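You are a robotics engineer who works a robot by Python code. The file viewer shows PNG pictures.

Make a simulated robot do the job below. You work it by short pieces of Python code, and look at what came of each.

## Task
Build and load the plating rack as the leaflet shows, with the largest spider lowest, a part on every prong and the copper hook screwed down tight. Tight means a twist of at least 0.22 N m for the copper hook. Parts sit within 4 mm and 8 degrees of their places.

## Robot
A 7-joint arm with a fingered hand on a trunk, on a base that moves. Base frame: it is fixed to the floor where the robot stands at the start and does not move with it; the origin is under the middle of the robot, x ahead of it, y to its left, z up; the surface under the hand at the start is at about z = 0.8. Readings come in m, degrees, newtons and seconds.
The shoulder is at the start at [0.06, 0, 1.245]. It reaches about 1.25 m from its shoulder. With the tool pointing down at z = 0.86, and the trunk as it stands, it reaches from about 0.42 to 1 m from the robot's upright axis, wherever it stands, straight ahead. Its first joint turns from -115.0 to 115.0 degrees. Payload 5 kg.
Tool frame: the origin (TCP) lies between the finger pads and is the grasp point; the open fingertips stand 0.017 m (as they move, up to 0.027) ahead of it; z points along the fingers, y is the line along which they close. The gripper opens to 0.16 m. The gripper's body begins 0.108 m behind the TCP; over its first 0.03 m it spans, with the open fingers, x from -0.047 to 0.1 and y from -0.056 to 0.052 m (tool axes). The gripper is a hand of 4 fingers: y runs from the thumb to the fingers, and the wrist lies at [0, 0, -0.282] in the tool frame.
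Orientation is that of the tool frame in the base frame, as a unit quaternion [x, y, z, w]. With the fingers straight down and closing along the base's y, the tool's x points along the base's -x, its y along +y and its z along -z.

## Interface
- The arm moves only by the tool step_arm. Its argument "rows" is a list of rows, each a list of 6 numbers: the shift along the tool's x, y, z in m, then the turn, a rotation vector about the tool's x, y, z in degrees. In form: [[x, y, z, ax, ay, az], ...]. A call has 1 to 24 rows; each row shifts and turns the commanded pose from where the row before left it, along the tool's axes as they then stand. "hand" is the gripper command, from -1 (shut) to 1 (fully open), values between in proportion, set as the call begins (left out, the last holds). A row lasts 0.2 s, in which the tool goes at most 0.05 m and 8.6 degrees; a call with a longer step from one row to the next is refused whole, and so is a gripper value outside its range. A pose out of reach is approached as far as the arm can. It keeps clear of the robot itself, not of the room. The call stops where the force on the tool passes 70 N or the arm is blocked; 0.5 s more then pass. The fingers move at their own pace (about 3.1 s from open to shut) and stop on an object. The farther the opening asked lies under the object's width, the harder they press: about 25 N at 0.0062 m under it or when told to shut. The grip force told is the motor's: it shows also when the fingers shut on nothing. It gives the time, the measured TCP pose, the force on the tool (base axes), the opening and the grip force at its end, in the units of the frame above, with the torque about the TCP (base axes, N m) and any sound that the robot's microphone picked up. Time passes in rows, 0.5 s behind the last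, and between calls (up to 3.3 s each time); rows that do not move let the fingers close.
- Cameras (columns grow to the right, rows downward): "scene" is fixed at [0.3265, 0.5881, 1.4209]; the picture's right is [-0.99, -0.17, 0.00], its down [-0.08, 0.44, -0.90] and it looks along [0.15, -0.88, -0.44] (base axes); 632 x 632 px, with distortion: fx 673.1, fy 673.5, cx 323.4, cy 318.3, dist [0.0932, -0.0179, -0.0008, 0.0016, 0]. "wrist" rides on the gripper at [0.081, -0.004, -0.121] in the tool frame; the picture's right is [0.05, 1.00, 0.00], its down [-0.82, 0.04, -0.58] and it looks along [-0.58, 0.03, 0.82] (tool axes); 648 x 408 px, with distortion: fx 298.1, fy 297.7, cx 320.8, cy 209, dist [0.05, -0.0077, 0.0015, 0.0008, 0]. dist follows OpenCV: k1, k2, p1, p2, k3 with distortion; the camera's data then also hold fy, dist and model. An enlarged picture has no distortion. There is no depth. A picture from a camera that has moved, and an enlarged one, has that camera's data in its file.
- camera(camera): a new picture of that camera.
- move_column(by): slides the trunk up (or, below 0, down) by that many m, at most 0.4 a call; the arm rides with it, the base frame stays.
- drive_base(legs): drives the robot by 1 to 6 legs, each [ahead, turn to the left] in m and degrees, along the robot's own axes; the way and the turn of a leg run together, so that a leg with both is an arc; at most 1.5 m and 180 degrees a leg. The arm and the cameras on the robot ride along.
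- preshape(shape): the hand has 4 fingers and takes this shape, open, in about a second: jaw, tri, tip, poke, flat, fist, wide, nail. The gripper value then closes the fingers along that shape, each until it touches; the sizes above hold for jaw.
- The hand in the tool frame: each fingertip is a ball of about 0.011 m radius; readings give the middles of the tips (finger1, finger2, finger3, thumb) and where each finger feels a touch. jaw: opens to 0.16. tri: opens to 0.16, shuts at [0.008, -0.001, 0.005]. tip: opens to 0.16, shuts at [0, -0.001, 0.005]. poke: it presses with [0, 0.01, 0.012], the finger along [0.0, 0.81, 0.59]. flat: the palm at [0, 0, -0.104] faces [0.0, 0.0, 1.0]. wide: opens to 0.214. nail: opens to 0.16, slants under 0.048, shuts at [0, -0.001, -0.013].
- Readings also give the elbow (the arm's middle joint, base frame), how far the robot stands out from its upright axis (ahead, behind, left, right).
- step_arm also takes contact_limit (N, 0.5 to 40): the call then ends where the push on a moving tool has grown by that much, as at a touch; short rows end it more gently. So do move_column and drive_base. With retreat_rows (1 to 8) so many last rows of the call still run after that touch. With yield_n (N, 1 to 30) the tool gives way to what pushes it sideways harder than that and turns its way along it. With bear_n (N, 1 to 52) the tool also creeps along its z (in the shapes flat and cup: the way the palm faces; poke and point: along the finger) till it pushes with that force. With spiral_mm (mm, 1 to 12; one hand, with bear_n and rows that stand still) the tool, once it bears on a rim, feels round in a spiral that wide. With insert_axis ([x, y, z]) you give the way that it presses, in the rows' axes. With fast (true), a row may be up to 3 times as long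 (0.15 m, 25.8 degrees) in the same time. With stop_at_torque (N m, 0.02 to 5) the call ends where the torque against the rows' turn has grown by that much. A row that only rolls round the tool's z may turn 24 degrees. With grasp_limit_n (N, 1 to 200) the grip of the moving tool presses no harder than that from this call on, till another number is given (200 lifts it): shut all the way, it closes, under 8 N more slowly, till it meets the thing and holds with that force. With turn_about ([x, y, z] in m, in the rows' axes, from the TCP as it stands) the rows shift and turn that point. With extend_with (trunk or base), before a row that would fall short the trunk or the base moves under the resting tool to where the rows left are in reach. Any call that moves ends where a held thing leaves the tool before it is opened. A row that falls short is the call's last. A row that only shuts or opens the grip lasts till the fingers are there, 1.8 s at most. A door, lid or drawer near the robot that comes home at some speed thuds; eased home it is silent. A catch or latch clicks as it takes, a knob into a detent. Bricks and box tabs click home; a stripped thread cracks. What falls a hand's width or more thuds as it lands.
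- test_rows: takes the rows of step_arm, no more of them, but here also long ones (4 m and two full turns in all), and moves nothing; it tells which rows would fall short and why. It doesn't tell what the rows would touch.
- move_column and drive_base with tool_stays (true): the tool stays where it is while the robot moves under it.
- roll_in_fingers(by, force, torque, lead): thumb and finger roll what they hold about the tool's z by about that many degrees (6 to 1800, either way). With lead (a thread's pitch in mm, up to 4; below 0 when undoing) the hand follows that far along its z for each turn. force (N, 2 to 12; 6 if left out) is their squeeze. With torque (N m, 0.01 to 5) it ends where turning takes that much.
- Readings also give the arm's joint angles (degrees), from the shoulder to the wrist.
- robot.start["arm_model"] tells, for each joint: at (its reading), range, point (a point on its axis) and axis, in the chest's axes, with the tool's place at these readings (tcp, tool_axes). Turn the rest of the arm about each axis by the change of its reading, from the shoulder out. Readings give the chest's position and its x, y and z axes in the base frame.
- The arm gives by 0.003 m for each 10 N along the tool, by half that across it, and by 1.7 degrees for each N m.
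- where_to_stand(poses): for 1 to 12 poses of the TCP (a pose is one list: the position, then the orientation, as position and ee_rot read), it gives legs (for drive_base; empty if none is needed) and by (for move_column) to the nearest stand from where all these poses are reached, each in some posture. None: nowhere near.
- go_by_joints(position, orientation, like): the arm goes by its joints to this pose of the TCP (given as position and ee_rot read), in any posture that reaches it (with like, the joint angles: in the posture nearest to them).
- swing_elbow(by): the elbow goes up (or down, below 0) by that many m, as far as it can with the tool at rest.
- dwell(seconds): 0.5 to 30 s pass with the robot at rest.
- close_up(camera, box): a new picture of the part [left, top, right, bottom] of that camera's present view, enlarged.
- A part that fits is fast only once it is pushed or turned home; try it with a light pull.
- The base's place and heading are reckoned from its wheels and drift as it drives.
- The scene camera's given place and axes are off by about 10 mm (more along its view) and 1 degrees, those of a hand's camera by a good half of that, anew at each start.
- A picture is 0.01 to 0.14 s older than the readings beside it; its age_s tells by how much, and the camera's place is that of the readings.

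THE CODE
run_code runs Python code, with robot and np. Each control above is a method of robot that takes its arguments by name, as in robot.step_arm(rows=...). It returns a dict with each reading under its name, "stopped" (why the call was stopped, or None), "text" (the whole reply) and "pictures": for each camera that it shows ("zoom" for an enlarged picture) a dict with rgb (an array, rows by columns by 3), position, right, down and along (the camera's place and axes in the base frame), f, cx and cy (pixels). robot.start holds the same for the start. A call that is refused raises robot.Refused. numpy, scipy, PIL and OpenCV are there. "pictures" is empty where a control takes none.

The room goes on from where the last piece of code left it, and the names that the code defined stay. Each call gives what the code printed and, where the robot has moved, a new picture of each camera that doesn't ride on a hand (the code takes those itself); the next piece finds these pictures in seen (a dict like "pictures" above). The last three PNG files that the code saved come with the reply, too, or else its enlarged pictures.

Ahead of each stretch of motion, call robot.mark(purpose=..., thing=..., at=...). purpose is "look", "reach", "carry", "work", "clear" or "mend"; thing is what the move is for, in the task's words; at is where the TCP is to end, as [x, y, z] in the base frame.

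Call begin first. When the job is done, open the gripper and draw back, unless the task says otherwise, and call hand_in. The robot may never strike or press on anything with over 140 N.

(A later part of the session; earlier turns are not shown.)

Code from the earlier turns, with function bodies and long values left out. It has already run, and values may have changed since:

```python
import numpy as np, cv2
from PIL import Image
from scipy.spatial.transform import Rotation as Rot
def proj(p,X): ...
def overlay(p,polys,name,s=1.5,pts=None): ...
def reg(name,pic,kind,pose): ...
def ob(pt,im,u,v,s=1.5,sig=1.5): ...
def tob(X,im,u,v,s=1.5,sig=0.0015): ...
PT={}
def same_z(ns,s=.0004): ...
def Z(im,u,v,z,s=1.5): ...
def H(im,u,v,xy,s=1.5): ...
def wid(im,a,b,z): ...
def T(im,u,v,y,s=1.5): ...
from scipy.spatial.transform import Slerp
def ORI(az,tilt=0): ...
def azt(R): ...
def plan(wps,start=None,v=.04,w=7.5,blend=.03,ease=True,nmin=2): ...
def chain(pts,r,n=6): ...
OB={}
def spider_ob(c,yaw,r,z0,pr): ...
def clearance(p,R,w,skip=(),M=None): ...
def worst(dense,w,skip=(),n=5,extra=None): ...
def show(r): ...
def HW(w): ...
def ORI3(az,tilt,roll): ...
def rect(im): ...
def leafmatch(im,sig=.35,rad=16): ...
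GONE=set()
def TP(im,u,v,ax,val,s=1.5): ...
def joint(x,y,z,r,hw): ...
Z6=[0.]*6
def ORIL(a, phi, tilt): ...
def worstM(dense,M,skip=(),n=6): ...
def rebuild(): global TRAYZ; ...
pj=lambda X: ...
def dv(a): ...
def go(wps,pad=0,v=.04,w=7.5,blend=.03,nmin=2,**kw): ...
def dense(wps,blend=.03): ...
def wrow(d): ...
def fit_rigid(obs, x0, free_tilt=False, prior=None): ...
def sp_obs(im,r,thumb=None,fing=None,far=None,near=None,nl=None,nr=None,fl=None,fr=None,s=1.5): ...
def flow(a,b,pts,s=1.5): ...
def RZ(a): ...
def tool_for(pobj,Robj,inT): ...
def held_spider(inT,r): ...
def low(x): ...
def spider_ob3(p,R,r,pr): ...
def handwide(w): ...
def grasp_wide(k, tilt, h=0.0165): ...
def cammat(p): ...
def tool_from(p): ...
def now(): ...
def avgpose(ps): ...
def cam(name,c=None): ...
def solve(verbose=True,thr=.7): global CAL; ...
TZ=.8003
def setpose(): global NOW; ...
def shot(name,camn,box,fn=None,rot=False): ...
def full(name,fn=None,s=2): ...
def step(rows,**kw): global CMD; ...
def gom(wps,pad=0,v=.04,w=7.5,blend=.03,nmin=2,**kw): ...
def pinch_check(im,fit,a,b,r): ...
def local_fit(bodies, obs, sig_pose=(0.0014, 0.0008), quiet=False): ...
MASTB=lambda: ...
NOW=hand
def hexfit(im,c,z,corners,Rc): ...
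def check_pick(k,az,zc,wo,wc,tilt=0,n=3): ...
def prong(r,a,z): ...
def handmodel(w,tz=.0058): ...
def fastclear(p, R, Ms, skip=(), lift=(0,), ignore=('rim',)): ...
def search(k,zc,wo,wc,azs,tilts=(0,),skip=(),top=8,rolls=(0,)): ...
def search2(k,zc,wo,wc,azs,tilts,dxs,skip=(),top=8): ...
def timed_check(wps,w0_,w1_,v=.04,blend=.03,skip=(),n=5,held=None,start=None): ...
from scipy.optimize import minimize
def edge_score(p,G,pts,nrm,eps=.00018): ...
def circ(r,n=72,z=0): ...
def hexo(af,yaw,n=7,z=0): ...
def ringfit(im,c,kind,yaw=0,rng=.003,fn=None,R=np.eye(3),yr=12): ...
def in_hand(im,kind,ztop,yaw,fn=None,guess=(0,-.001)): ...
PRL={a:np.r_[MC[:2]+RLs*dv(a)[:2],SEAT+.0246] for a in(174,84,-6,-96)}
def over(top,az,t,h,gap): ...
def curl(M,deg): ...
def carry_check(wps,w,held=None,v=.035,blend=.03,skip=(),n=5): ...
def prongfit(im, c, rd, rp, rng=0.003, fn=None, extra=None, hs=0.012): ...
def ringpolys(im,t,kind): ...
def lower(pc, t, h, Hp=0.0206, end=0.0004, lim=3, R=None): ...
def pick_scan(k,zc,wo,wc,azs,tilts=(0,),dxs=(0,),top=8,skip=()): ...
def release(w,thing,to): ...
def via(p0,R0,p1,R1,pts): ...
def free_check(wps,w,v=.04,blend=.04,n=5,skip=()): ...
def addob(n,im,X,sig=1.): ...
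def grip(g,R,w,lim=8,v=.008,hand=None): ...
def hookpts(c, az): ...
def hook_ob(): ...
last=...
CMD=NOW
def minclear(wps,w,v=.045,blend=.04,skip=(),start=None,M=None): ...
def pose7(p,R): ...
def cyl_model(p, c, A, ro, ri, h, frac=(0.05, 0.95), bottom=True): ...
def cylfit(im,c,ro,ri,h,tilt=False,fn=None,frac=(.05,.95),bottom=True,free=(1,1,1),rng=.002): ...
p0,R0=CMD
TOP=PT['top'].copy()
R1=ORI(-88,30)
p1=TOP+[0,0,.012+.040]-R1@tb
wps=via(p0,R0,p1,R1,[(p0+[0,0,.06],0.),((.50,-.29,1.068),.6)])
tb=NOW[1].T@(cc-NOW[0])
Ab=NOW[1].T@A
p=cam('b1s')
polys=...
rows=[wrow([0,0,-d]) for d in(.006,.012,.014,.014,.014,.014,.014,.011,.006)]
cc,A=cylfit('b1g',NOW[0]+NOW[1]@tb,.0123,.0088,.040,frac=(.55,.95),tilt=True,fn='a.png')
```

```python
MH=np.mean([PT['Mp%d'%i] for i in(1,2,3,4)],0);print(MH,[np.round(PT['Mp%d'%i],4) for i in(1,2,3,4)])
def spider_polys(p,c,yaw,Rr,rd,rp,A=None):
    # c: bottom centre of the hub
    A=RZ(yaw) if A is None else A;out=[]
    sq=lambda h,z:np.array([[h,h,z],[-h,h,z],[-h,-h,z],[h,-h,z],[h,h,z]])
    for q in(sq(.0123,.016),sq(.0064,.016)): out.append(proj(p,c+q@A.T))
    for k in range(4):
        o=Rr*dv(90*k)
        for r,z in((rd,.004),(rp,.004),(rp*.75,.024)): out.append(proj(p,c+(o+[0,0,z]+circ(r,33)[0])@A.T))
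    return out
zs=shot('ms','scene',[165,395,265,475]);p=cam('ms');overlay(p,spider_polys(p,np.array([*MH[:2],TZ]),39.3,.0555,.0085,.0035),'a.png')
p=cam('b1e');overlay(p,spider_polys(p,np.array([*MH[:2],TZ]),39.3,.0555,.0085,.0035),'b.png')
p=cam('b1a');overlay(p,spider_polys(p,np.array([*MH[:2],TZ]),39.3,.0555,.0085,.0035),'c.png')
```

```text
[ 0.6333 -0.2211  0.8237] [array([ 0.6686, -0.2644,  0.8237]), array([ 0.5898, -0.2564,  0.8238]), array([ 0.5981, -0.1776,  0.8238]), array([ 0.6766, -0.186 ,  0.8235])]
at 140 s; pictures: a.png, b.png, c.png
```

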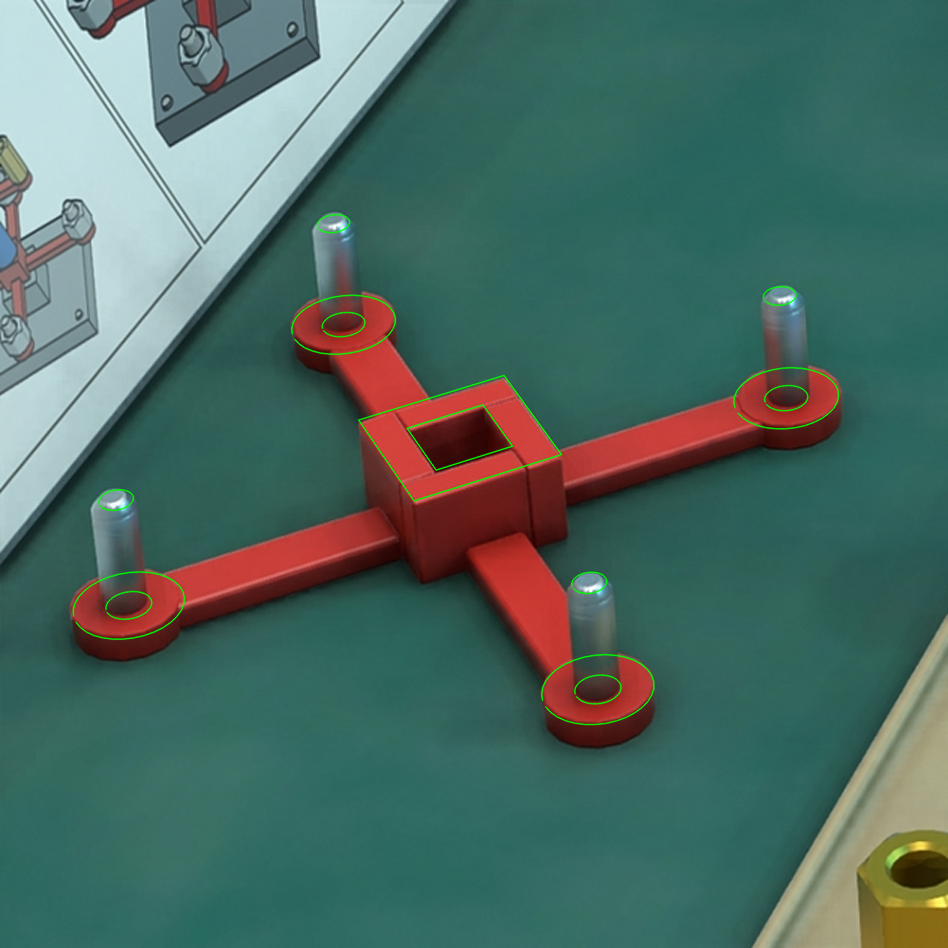

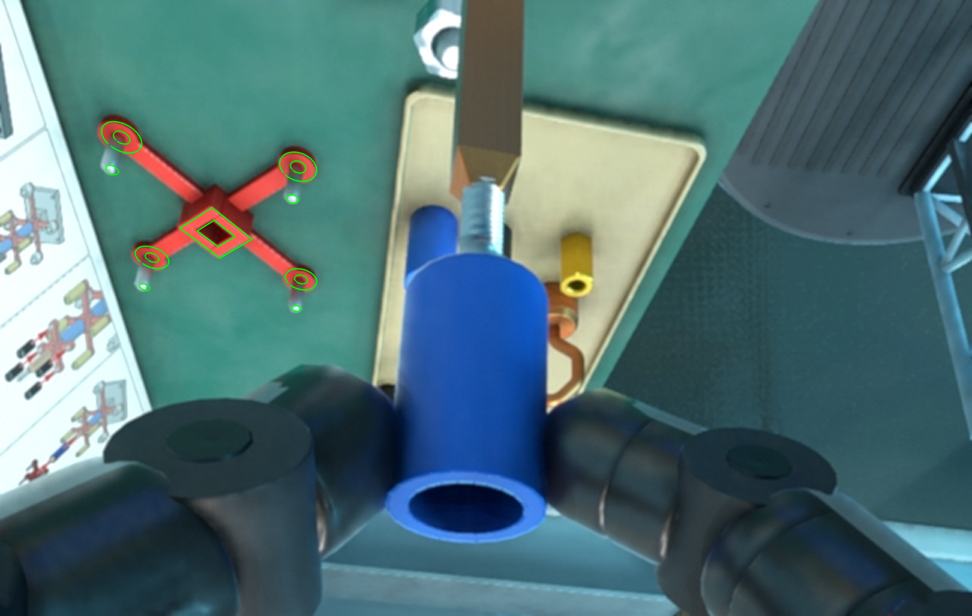

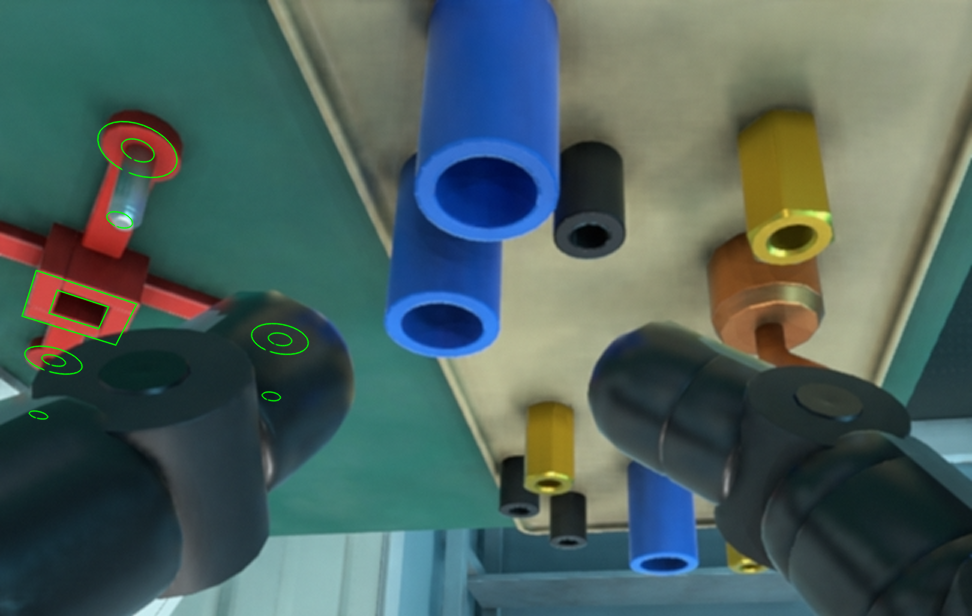

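```python
OB['sp1']=[(TOP[0],TOP[1],.0123,.8458,.8862)]
def hm_open(w):
    # tip shape, opened far: the end links stand nearly upright
    M=handmodel(.05);h=w/2+.011;t=w/2+.013;k=(w-.033)/(.16-.033)
    ft,fd,fp=[0,h,.007],[0,h+.016-.012*k,-.012-.004*k],[0,.056+(w-.033)*.27,-.052]
    tt_,td,tp_=[0,-t,.005],[0,-t-.010+.010*k,-.020],[0,-.061-(w-.033)*.25,-.055]
    M['f2']=chain([ft,fd,fp,[0,.037,-.106]],.011)+joint(*fd,.0108,.009)+joint(*fp,.012,.011)
    M['th']=chain([tt_,td,tp_,[0,-.037,-.106]],.013)+joint(*td,.0122,.011)+joint(*tp_,.0145,.013)
    return {k:np.array(v) for k,v in M.items()}
for az in(-50.7,219.3):
    R=ORI(az);g=np.array([*MH[:2],.823])-R@[0,-.001,0]
    for M in(hm_open(.128),curl(hm_open(.116),15)):
        print(az,[q for q in worstM(([g,g+[0,0,.02],g+[0,0,.05]],[R]*3),M,('M',),10) if not q[0].endswith('table')][:5])
p0,R0=CMD
Rm=ORI(-50.7);gm=np.array([*MH[:2],.823])-Rm@[0,-.001,0];p1=gm+[0,0,.05]
wps=[(p0+[0,0,.03],ORI(-88,24)),(p0+[0,0,.075],ORI(-88,8)),(np.array([.525,-.35,.96]),ORI(-84,0)),(np.array([.62,-.235,.93]),ORI(-53,0)),(p1,Rm)]
rows,poses,_=plan(wps,start=CMD,v=.04,blend=.04)
best={};ps=[CMD]+poses
for i in range(len(ps)-1):
    for f in(0,.33,.66,1):
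        tt=(i+f)*.2;w=min(.032+.045*tt,.128)
        p=ps[i][0]+(ps[i+1][0]-ps[i][0])*f;R=Slerp([0,1],Rot.from_matrix([ps[i][1],ps[i+1][1]]))([f]).as_matrix()[0]
        for k,d in clearance(p,R,w,(),hm_open(w)).items(): best[k]=min(best.get(k,9),d)
print(len(rows),[(k[0]+'-'+k[1],round(float(d)*1000,1)) for k,d in sorted(best.items(),key=lambda x:x[1])[:8]])
print(robot.test_rows(rows=rows)['text'])
```

```text
-50.7 [('th-leaf', 2.3), ('f3-blue2', 11.9), ('f2-rim', 21.0), ('f3-rim', 25.7), ('f1-n84', 25.9)]
-50.7 [('f3-rim', 0.4), ('th-leaf', 5.9), ('f3-blue2', 8.9), ('f2-rim', 25.1), ('f1-rim', 27.4)]
219.3 [('th-leaf', 2.3), ('f1-brass2', 10.0), ('f2-rim', 21.2), ('f3-rim', 24.2), ('f3-blk3', 24.4)]
219.3 [('f1-rim', 0.4), ('th-leaf', 6.0), ('f2-rim', 25.2), ('f3-rim', 27.6), ('f1-brass2', 34.0)]
13 [('th-sp1', 2.6), ('f2-sp1', 4.8), ('th-mast', 7.4), ('palm-mast', 9.2), ('f2-mast', 9.6), ('th-Lr', 22.0), ('f2-Lr', 22.8), ('th-leaf', 27.1)]
every row is in reach
fingertips at the last pose, as now bent (base frame): [[0.578, -0.304, 0.867], [0.617, -0.234, 0.866], [0.54, -0.258, 0.868], [0.649, -0.207, 0.868]]
at 140 s; pictures: scene
```

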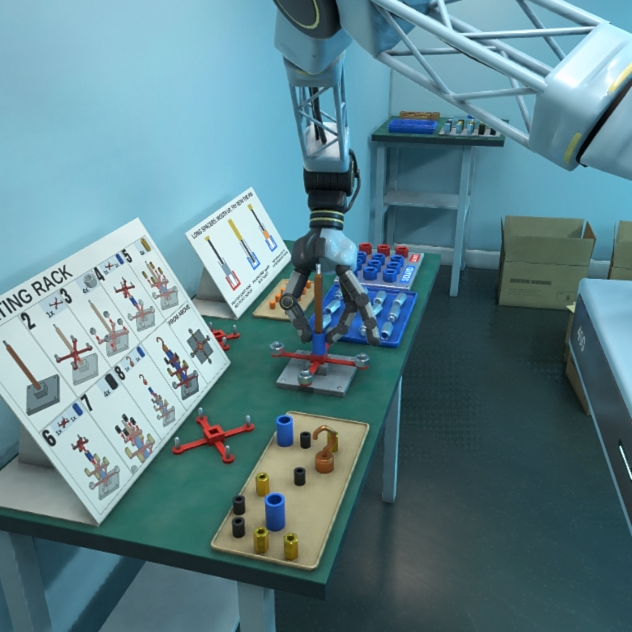

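```python
robot.mark(purpose='clear',thing='first blue spacer',at=[float(v) for v in wps[1][0]])
rows,_,_=plan(wps[:2],start=CMD,v=.03,blend=.02)
r=step([wrow([0,0,.0002])]*2+rows,hand=HW(.128))
robot.mark(purpose='reach',thing='middle spider',at=[float(v) for v in gm])
r=go(wps[2:],v=.045,blend=.04)
print(last['fingertips'])
im=full('wrist','w.png')
zs=shot('m1s','scene',[130,300,300,480],'s.png')
```

```text
t 144.0 stopped None p [ 0.5091 -0.4368  0.9562] az/tilt/roll (np.float64(-88.04), np.float64(8.36), np.float64(0.1)) F [0.6, -0.5, -0.5] T [0.02, 0.0, -0.01] w 0.1263 gf 0.0
  tips [0.0001, 0.0747, 0.0063] [0.0007, -0.0767, 0.0043] j [13.8, 51.5, -45.4, 104.5, 50.4, 54.8, 92.4]
  | joints allow a turn about the tool's z of: [90.0, -350.0]
  meas-cmd mm [-0.8  0.8 -0.8] deg [ 0.35  0.11 -0.04]
t 146.4 stopped None p [ 0.6326 -0.2194  0.8733] az/tilt/roll (np.float64(-50.67), np.float64(0.31), np.float64(0.15)) F [-0.8, -0.5, 0.4] T [0.05, 0.0, -0.01] w 0.1263 gf 0.1
  tips [0.0001, 0.0747, 0.0063] [0.0007, -0.0767, 0.0043] j [-5.5, 52.5, -34.1, 110.2, 51.8, 34.5, 77.2]
  | joints allow a turn about the tool's z of: [110.0, -340.0]
  meas-cmd mm [0.1 2.3 0.3] deg [0.15 0.31 0.03]
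[[0.0302, 0.125, -0.0148], [0.0001, 0.0747, 0.0063], [-0.0302, 0.1244, -0.0143], [0.0007, -0.0767, 0.0043]]
at 146 s; pictures: scene, w.png, s.png
```

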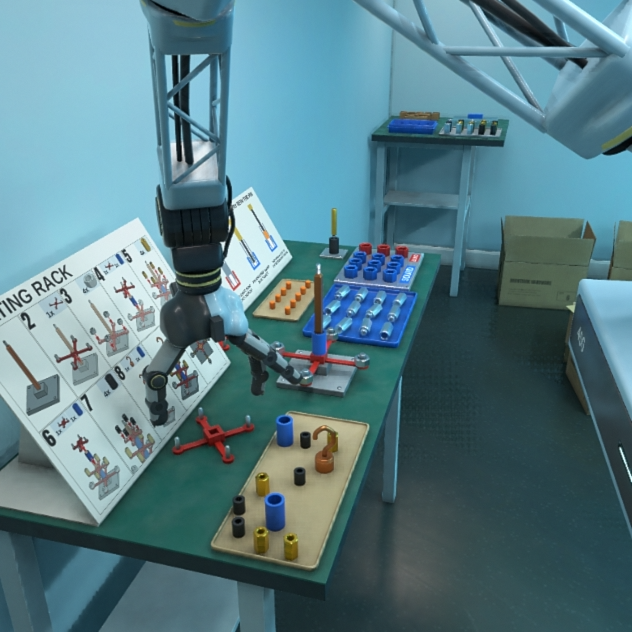

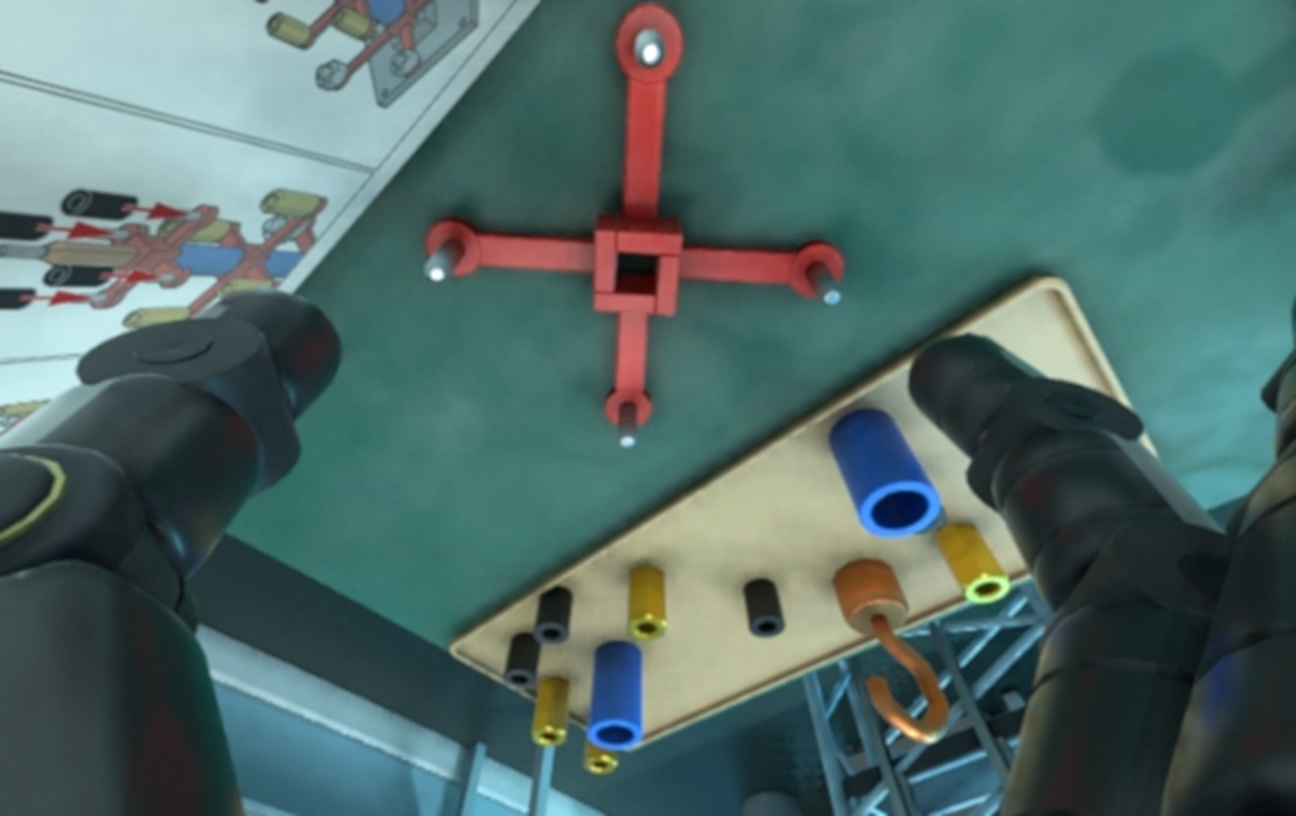

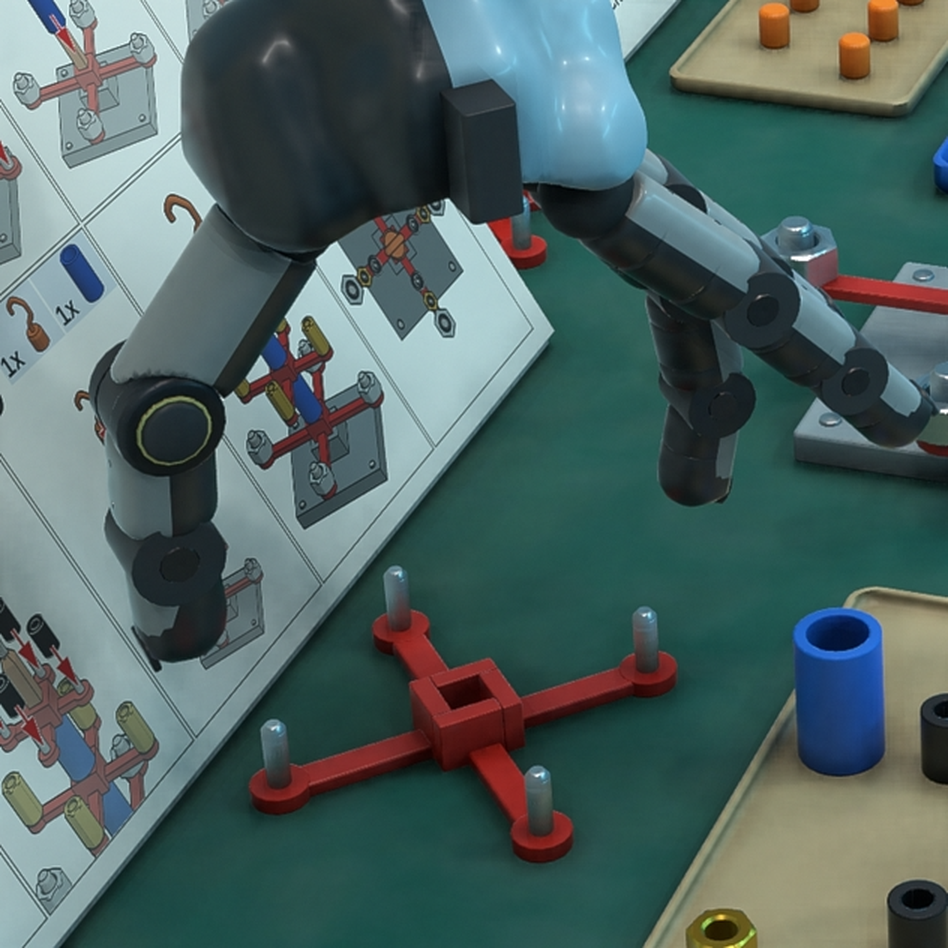

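```python
def seg(a,b,n,nrm):
    return np.linspace(a,b,n),np.tile(nrm,(n,1))
def spider_model(p,c,A,Rr,rd,rp,arms=(0,1,2,3),hub=True):
    cl=A.T@(p['position']-c);ms=[]
    for k in range(4):
        d=dv(90*k);e=dv(90*k+90);up=np.array([0,0,1.])
        if hub:
            for h in(.0123,.0064): ms.append(seg(d*h-e*h*.85+up*.016,d*h+e*h*.85+up*.016,12,d))
            if d@cl>.0123+.02:
                for s in(-1,1): ms.append(seg(d*.0123+s*e*.0055,d*.0123+s*e*.012,5,d));
        if k not in arms: continue
        for s in(-1,1):
            z=0 if s*e@cl>.0045 else .004
            if Rr>.04: ms.append(seg(d*.022+s*e*.0045+up*z,d*(Rr-.016)+s*e*.0045+up*z,8,e))
        o=d*Rr;q=cl-o;a0=np.degrees(np.arctan2(q[1],q[0]));steep=np.hypot(q[0],q[1])/q[2]<.2
        ang=[a for a in np.arange(0,360,10.) if abs((a-90*k)%360-180)>40]
        P_=[];N_=[]
        for a in ang:
            n=dv(a);front=n@q>0
            if not front and not steep and abs((a-a0)%360-180)<35: continue
            P_.append(o+n*rd+up*(0 if front else .004));N_.append(n)
        ms.append((np.array(P_),np.array(N_)))
        if not steep:
            for s in(-1,1): n=dv(a0+90*s);ms.append(seg(o+n*rp+up*.006,o+n*rp+up*.020,8,n))
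    return [(c+m[0]@A.T,m[1]@A.T) for m in ms]
def dots(p,ms,fn,s=1.5):
    im=cv2.resize(p['rgb'],None,fx=s,fy=s,interpolation=cv2.INTER_CUBIC).copy()
    for m in ms:
        for q in (proj(p,m[0] if isinstance(m,tuple) else m)+.5)*s-.5: cv2.circle(im,tuple(int(v) for v in np.round(q*16)),12,(0,255,0),-1,cv2.LINE_AA,4)
    Image.fromarray(im).save(fn)
def spiderfit(im,c,yaw,Rr,rd=.0085,rp=.0035,dof=3,fn=None,rng=.003,arms=(0,1,2,3),hub=True,A0=None):
    p=cam(im);G=cv2.GaussianBlur(p['rgb'].astype(np.float32),(0,0),.9);c=np.array(c,float);A0=RZ(yaw) if A0 is None else A0
    al=c-p['position'];al/=np.linalg.norm(al)
    def get(x):
        x=np.r_[x,np.zeros(6-len(x))];return c+.001*(np.array([x[0],x[1],0])+al*x[3]),Rot.from_rotvec(np.radians([x[4],x[5],x[2]])).as_matrix()@A0
    def pts(x):
        ms=spider_model(p,*get(x),Rr,rd,rp,arms,hub);return np.vstack([m[0] for m in ms]),np.vstack([m[1] for m in ms])
    def sc(x,e): return edge_score(p,G,*pts(x),e)
    gs=np.arange(-rng,rng+1e-9,.0004);best=None
    for yy in(-2,-1,0,1,2):
        Pm,Nm=pts([0,0,yy])
        b=max((edge_score(p,G,Pm+[a,b,0],Nm,.0005),a*1000,b*1000,yy) for a in gs for b in gs);best=b if best is None or b>best else best
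    x0=np.r_[best[1:],np.zeros(dof-3)]
    for e in(.0005,.00025):
        s=minimize(lambda x:-sc(x,e),x0,method='Nelder-Mead',options=dict(initial_simplex=x0+np.vstack([np.zeros(dof),np.diag([.3,.3,.5,1.5,1,1][:dof])]),xatol=.02,fatol=1e-3));x0=s.x
    cc,A=get(s.x)
    if fn: dots(p,spider_model(p,cc,A,Rr,rd,rp,arms,hub),fn)
    print('spider',np.round(cc,4),'yaw',round(np.degrees(np.arctan2(A[1,0],A[0,0])),2),'lean',np.round(np.degrees(A[:2,2]),2),'score',round(-s.fun,2));return cc,A
z=shot('m1','wrist',[190,0,450,240])
cm,Am=spiderfit('m1',[*MH[:2],TZ],-50.7,.0555,fn='a.png')
_=spiderfit('m1',cm,-50.7,.0555,dof=4)
_=spiderfit('m1',cm,-50.7,.0555,dof=6)
_=spiderfit('ms',cm,-50.7,.0555,fn='b.png')
print(NOW[1].T@(cm-NOW[0]))
```

```text
spider [ 0.6332 -0.2208  0.8003] yaw -51.07 lean [0. 0.] score 5.78
spider [ 0.6333 -0.2209  0.8008] yaw -51.06 lean [0. 0.] score 5.8
spider [ 0.6331 -0.2208  0.8007] yaw -51.05 lean [ 0.79 -0.65] score 5.85
spider [ 0.6331 -0.2206  0.8003] yaw -50.85 lean [0. 0.] score 5.48
[ 0.0009 -0.0002  0.0732]
at 146 s; pictures: a.png, b.png
```

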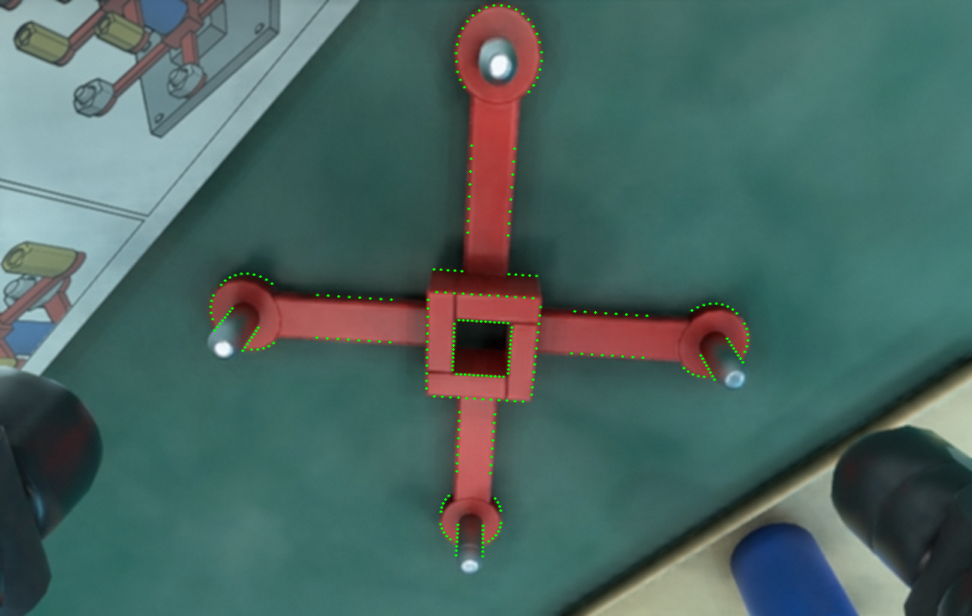

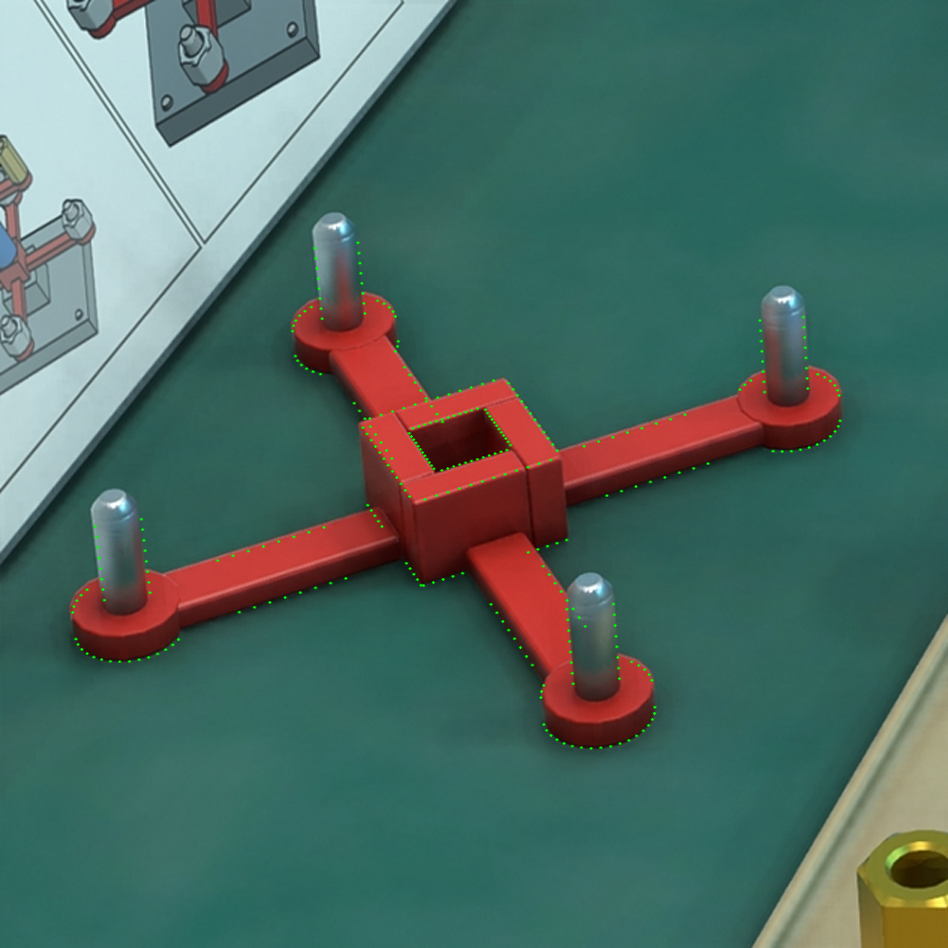

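```python
Rm=ORI(-51.0);gm=np.array([*cm[:2],.8222])-Rm@[0,-.0018,0]
rows,_,_=plan([(gm+[0,0,.012],Rm)],start=NOW,v=.016)
r=step(rows)
z=shot('m2','wrist',[170,10,470,250])
cm2,Am=spiderfit('m2',cm,-51,.0555,fn='a.png',dof=4);d=NOW[1].T@(cm2-NOW[0]);print(d)
```

```text
t 147.6 stopped None p [ 0.6308 -0.2215  0.8341] az/tilt/roll (np.float64(-51.08), np.float64(-0.41), np.float64(0.06)) F [0.4, -0.5, -0.4] T [0.0, 0.02, 0.0] w 0.1263 gf 0.1
  tips [0.0001, 0.0747, 0.0063] [0.0007, -0.0767, 0.0043] j [-3.0, 55.5, -30.6, 109.5, 55.1, 30.6, 74.8]
  | joints allow a turn about the tool's z of: [110.0, -350.0]
  meas-cmd mm [-0.9  1.9  0.4] deg [-0.19  0.06 -0.04]
spider [ 0.6336 -0.2203  0.8016] yaw -50.93 lean [0. 0.] score 5.73
[-0.0003 -0.003   0.0323]
at 148 s; pictures: scene, a.png
```

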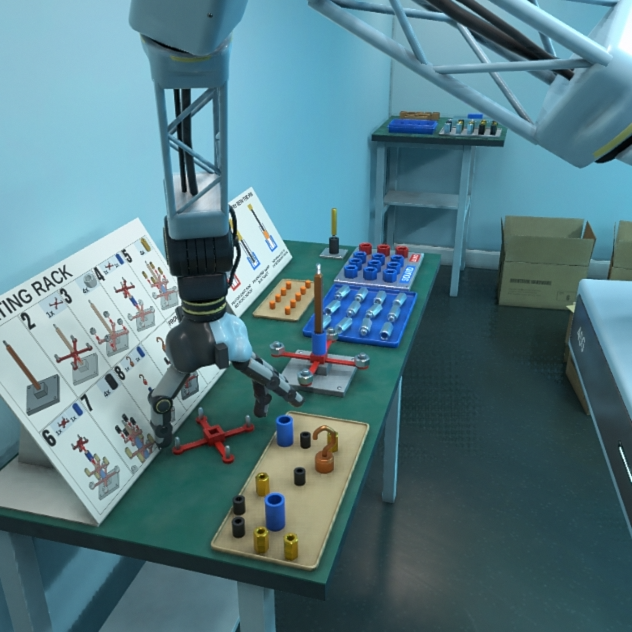

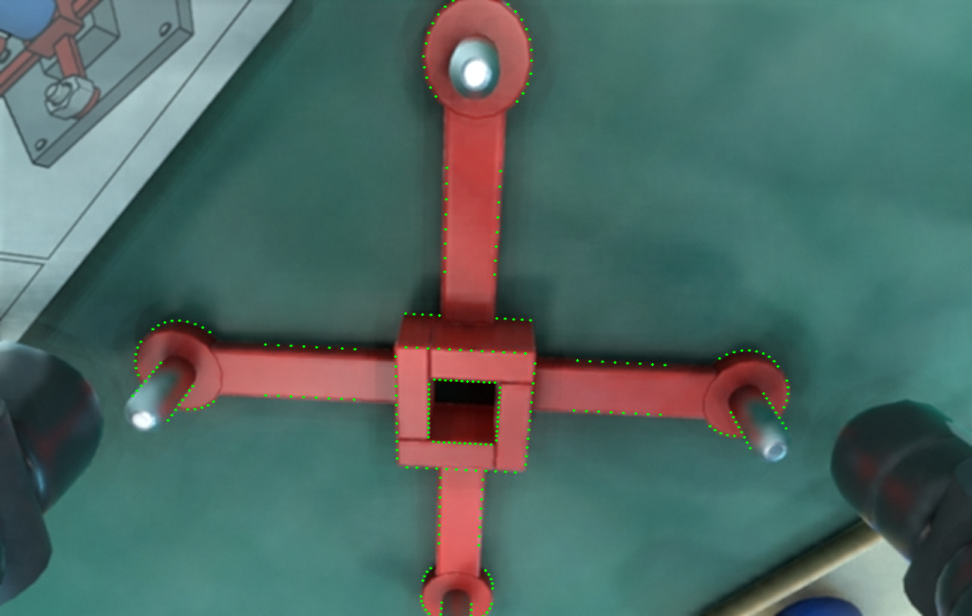

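```python
r=step([[-.0004,-.0008,.004,0,0,0],[-.0002,-.0004,.004,0,0,0],[0,0,.0022,0,0,0],[0,0,.001,0,0,0]],contact_limit=3)
print(last['touch'] if 'touch' in last else '')
if not last['stopped']:
    r=step([Z6]*2,hand=HW(.100),grasp_limit_n=15)
z=shot('m3','wrist',[170,10,470,260])
cm3,Am=spiderfit('m3',cm2,-51,.0555,fn='a.png',dof=4);print(NOW[1].T@(cm3-NOW[0]))
zs=shot('m3s','scene',[130,350,300,480],'s.png')
```

```text
t 149.2 stopped stopped in row 4: the force on the tool changed by as much as was asked; the commanded pose now lies on the row's line, as far along as the tool got p [ 0.6303 -0.2204  0.8225] az/tilt/roll (np.float64(-50.93), np.float64(-0.36), np.float64(-0.04)) F [-1.4, -0.2, 0.5] T [0.07, -0.01, 0.08] w 0.1268 gf 0.0
  tips [0.0001, 0.0747, 0.0063] [0.0011, -0.0757, 0.0046] j [-2.3, 56.2, -29.6, 109.4, 55.8, 29.7, 74.1]
  | touch: [-, -, -, [0.0073, -0.0851, 0.017]]
  | joints allow a turn about the tool's z of: [110.0, -350.0]
  | stopped in row 4: the force on the tool changed by as much as was asked; the commanded pose now lies on the row's line, as far along as the tool got
[None, None, None, [0.0073, -0.0851, 0.017]]
spider [ 0.6333 -0.2204  0.8009] yaw -50.9 lean [0. 0.] score 5.77
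[ 0.0007 -0.0018  0.0223]
at 149 s; pictures: scene, a.png, s.png
```

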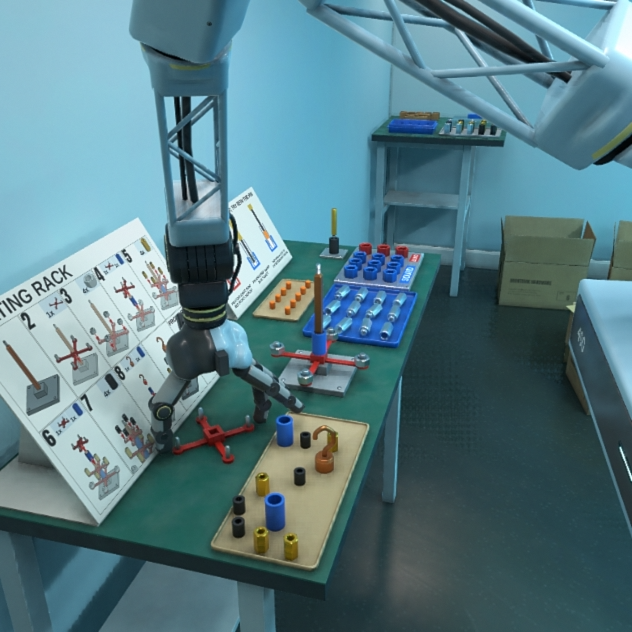

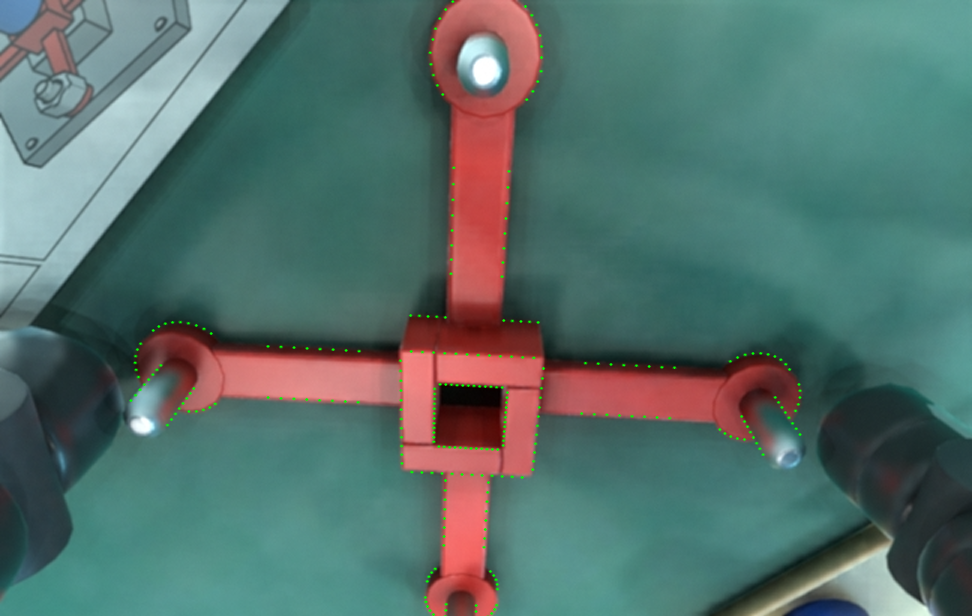

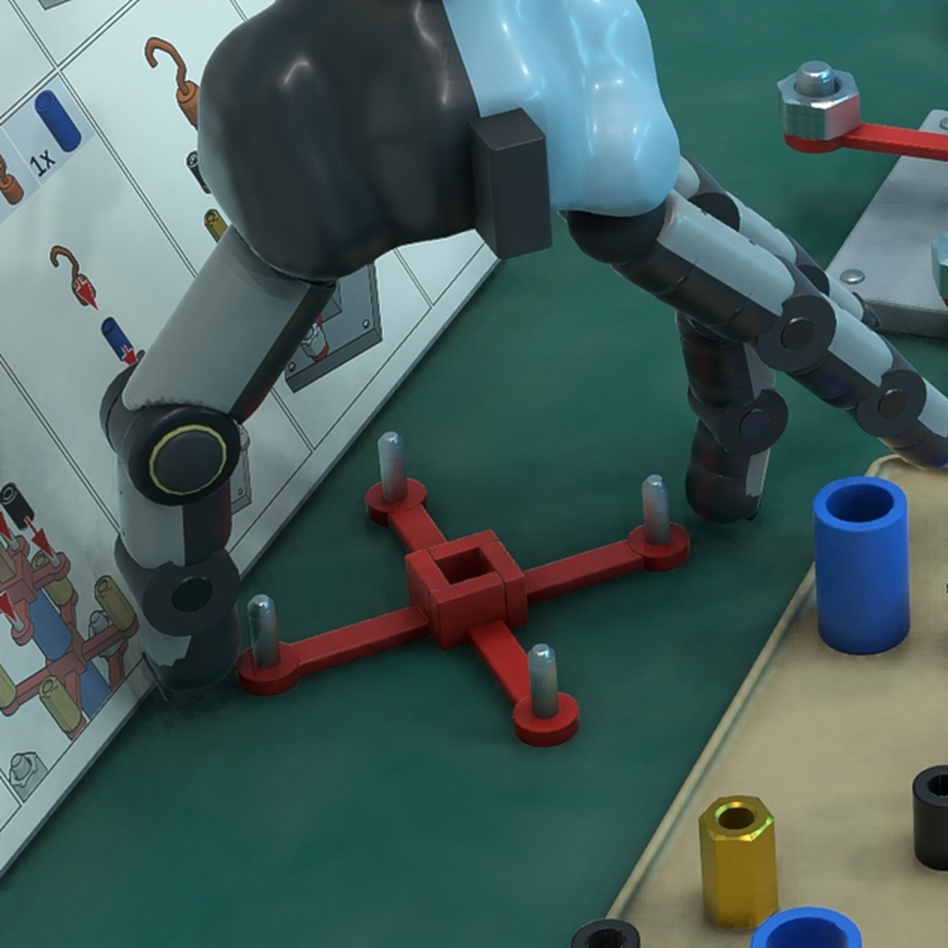

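```python
robot.mark(purpose='carry',thing='middle spider',at=[float(TOP[0]),float(TOP[1]),.908])
r=step([Z6]*2,hand=HW(.100),grasp_limit_n=15)
z=shot('m4','wrist',[170,10,470,260])
cm4,Am=spiderfit('m4',cm3,-51,.0555,fn='a.png',dof=4)
inT=(NOW[1].T@(cm4-NOW[0]),NOW[1].T@Am);print(inT[0])
p0,R0=CMD
for az in(-6,-96):
    p1,R1=tool_for([TOP[0],TOP[1],.8862],RZ(az),inT)
    M=curl(hm_open(.116),15)
    print(az,p1,[q for q in worstM(([p1,p1+[0,0,.02]],[R1]*2),M,('M',),10) if not q[0].endswith('table')][:5])
```

```text
t 150.7 stopped None p [ 0.6318 -0.2217  0.8223] az/tilt/roll (np.float64(-51.18), np.float64(-0.36), np.float64(-0.05)) F [-0.7, -0.4, 0.5] T [0.02, -0.01, -0.04] w 0.112 gf 15.0
  tips [-0.0004, 0.0646, 0.006] [0.0004, -0.0712, 0.0044] j [-2.3, 56.2, -29.7, 109.3, 55.8, 29.8, 74.2]
  | mean force: [-0.75, -0.34, 0.9]
  | touch: [-, [-0.0001, 0.0579, 0.0057], -, [0.0006, -0.0617, 0.0035]]
  | joints allow a turn about the tool's z of: [110.0, -350.0]
  meas-cmd mm [ 0.5 -0.9 -0.8] deg [ 0.01  0.03 -0.23]
spider [ 0.6341 -0.2201  0.7998] yaw -51.02 lean [0. 0.] score 5.48
[-0.     -0.0025  0.0229]
-6 [ 0.5105 -0.4372  0.9091] [('palm-mast', 4.8), ('th-mast', 17.7), ('f2-mast', 25.1), ('f1-mast', 34.5), ('f3-mast', 35.6)]
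-96 [ 0.5084 -0.4343  0.9091] [('palm-mast', 4.8), ('th-mast', 17.7), ('f2-mast', 25.1), ('f1-mast', 34.5), ('f3-mast', 35.6)]
at 151 s; pictures: scene, a.png
```

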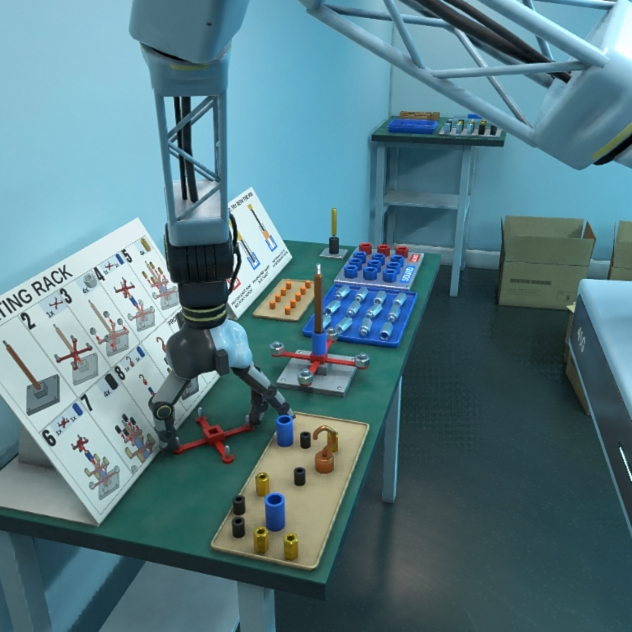

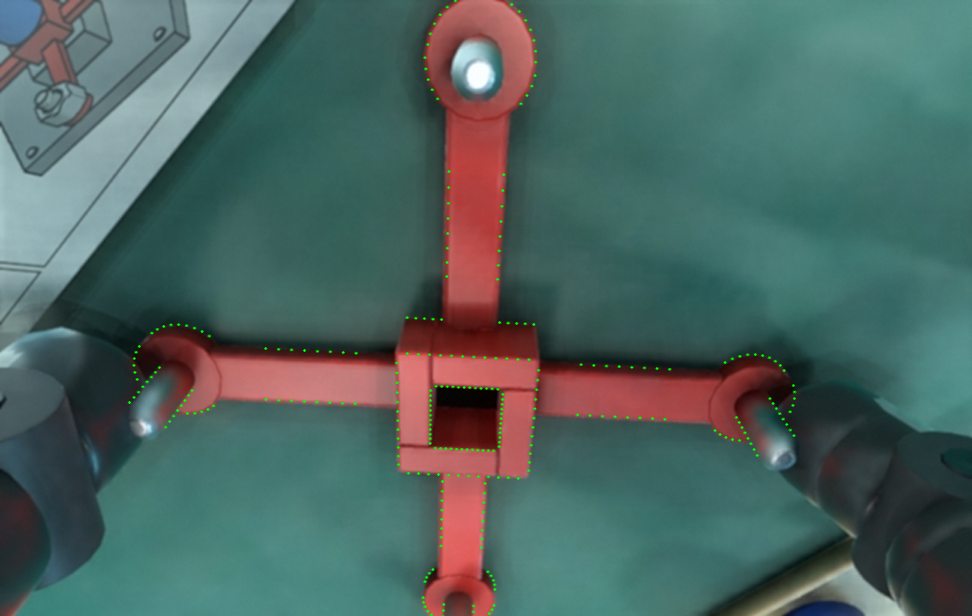

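```python
p1,R1=tool_for(TOP+[0,0,.010],RZ(-6),inT);R1=ORI(azt(R1)[0]);p1=TOP+[0,0,.010]-R1@inT[0]
wps=via(p0,R0,p1,R1,[(p0+[-.002,0,.06],0.),((.585,-.30,1.052),.75)])
rows,_,d=plan(wps,start=CMD,v=.028,blend=.05);M=curl(hm_open(.116),15);M['held']=held_spider(inT,.0555)
q=[q for q in worstM(d,M,('M',),10) if not q[0].endswith('table')][:6];print(len(rows),q)
r=step([wrow([0,0,.003]),wrow([0,0,.007])]+plan(wps,start=(p0+[0,0,.01],R0),v=.028,blend=.05)[0])
GONE.add('M');OB.pop('M',None)
z=shot('m5','wrist',[170,10,470,260])
cm5,Am=spiderfit('m5',NOW[0]+NOW[1]@inT[0],-6,.0555,fn='a.png',dof=6);print(NOW[1].T@(cm5-NOW[0]))
zs=shot('m5s','scene',[260,205,380,305]);p=cam('m5s')
dots(p,spider_model(p,cm5,Am,.0555,.0085,.0035)+cyl_model(p,TOP,np.eye(3),.004,0,.016),'b.png')
```

```text
16 [('f3-rim', 0.6), ('f3-blue2', 6.7), ('th-leaf', 6.9), ('held-mast', 9.0), ('held-leaf', 12.9)]
t 154.6 stopped None p [ 0.5117 -0.4397  1.0423] az/tilt/roll (np.float64(-6.42), np.float64(0.01), np.float64(-0.11)) F [-0.5, -0.3, -0.6] T [0.01, -0.02, 0.0] w 0.119 gf 15.1
  tips [-0.0004, 0.0646, 0.006] [-0.0009, -0.0716, 0.0041] j [17.3, 36.4, -35.1, 108.0, 29.1, 44.8, 28.1]
  | touch: [-, [0.0004, 0.0564, 0.0059], -, [0.0004, -0.0618, 0.0032]]
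  | joints allow a turn about the tool's z of: [170.0, -270.0]
  meas-cmd mm [ 1.  -2.6 -0.9] deg [ 0.11 -0.01 -0.23]
spider [ 0.5122 -0.436   1.0206] yaw -6.02 lean [ 0.65 -0.5 ] score 5.83
[-0.     -0.0034  0.0223]
at 155 s; pictures: scene, a.png, b.png
```

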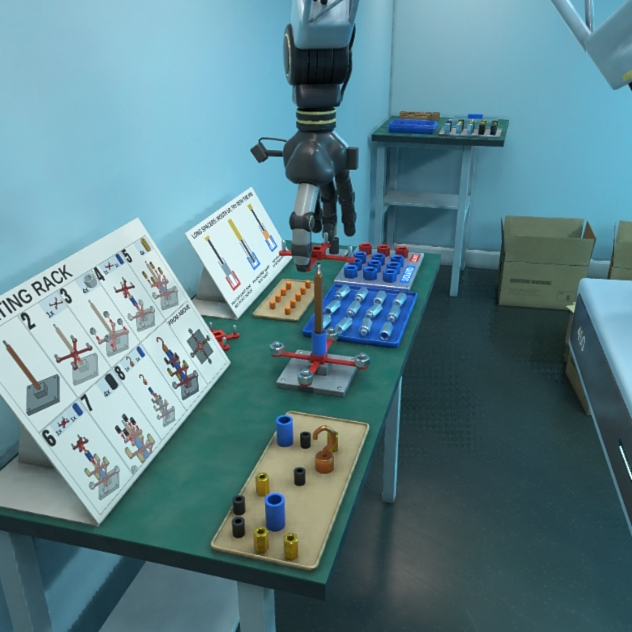

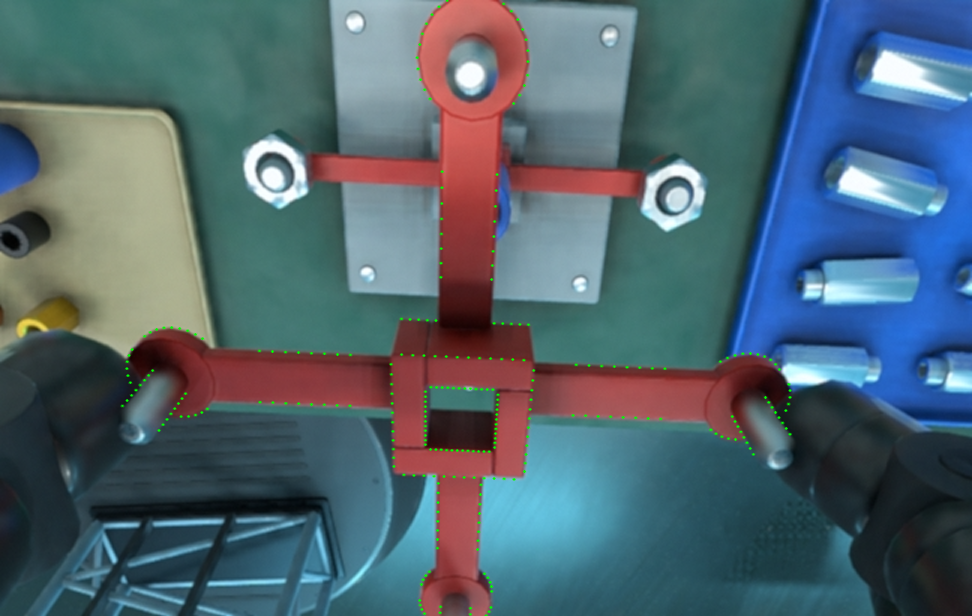

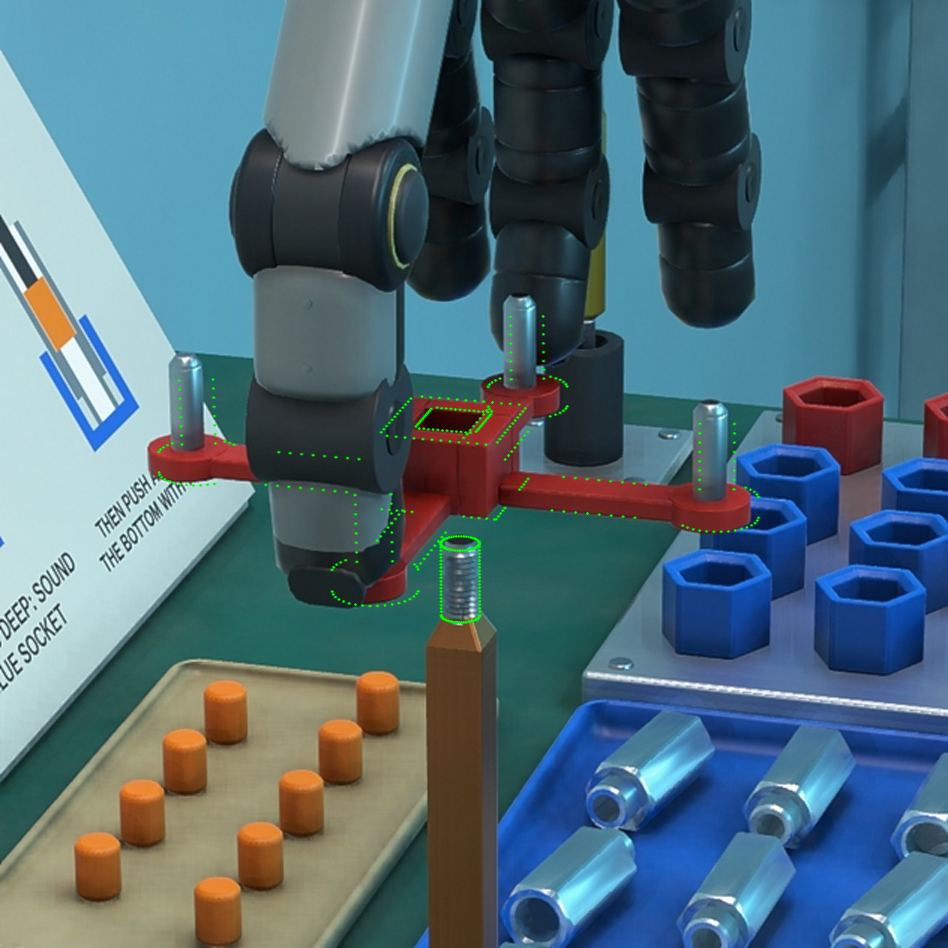

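```python
cs,As=spiderfit('m5s',cm5+[.0018,0,0],-6,.0555,fn='b.png',arms=(0,2),rng=.0012)
z=shot('m5z','wrist',[275,120,355,215]);p=cam('m5z')
dots(p,spider_model(p,cm5,Am,.0555,.0085,.0035)+cyl_model(p,TOP,np.eye(3),.004,0,.016)[:1]+cyl_model(p,np.array([*TOP[:2],.8862]),np.eye(3),.0122,0,.016)[:1],'a.png')
for a in(84,-96):
    ringfit('m5',[*PRL[a][:2],.8472],'nut',54,rng=.004)
print(PRL)
```

```text
spider [ 0.5139 -0.4361  1.0206] yaw -5.22 lean [0. 0.] score 4.39
ring [ 0.5182 -0.3575  0.8472] shift mm [-1.06  0.21] yaw 53.7 score 6.83
ring [ 0.5009 -0.5128  0.8472] shift mm [-2.16 -0.94] yaw 53.2 score 6.81
{174: array([ 0.4341, -0.4267,  0.8544]), 84: array([ 0.5193, -0.3577,  0.8544]), -6: array([ 0.5883, -0.4429,  0.8544]), -96: array([ 0.5031, -0.5119,  0.8544])}
at 155 s; pictures: b.png, a.png
```

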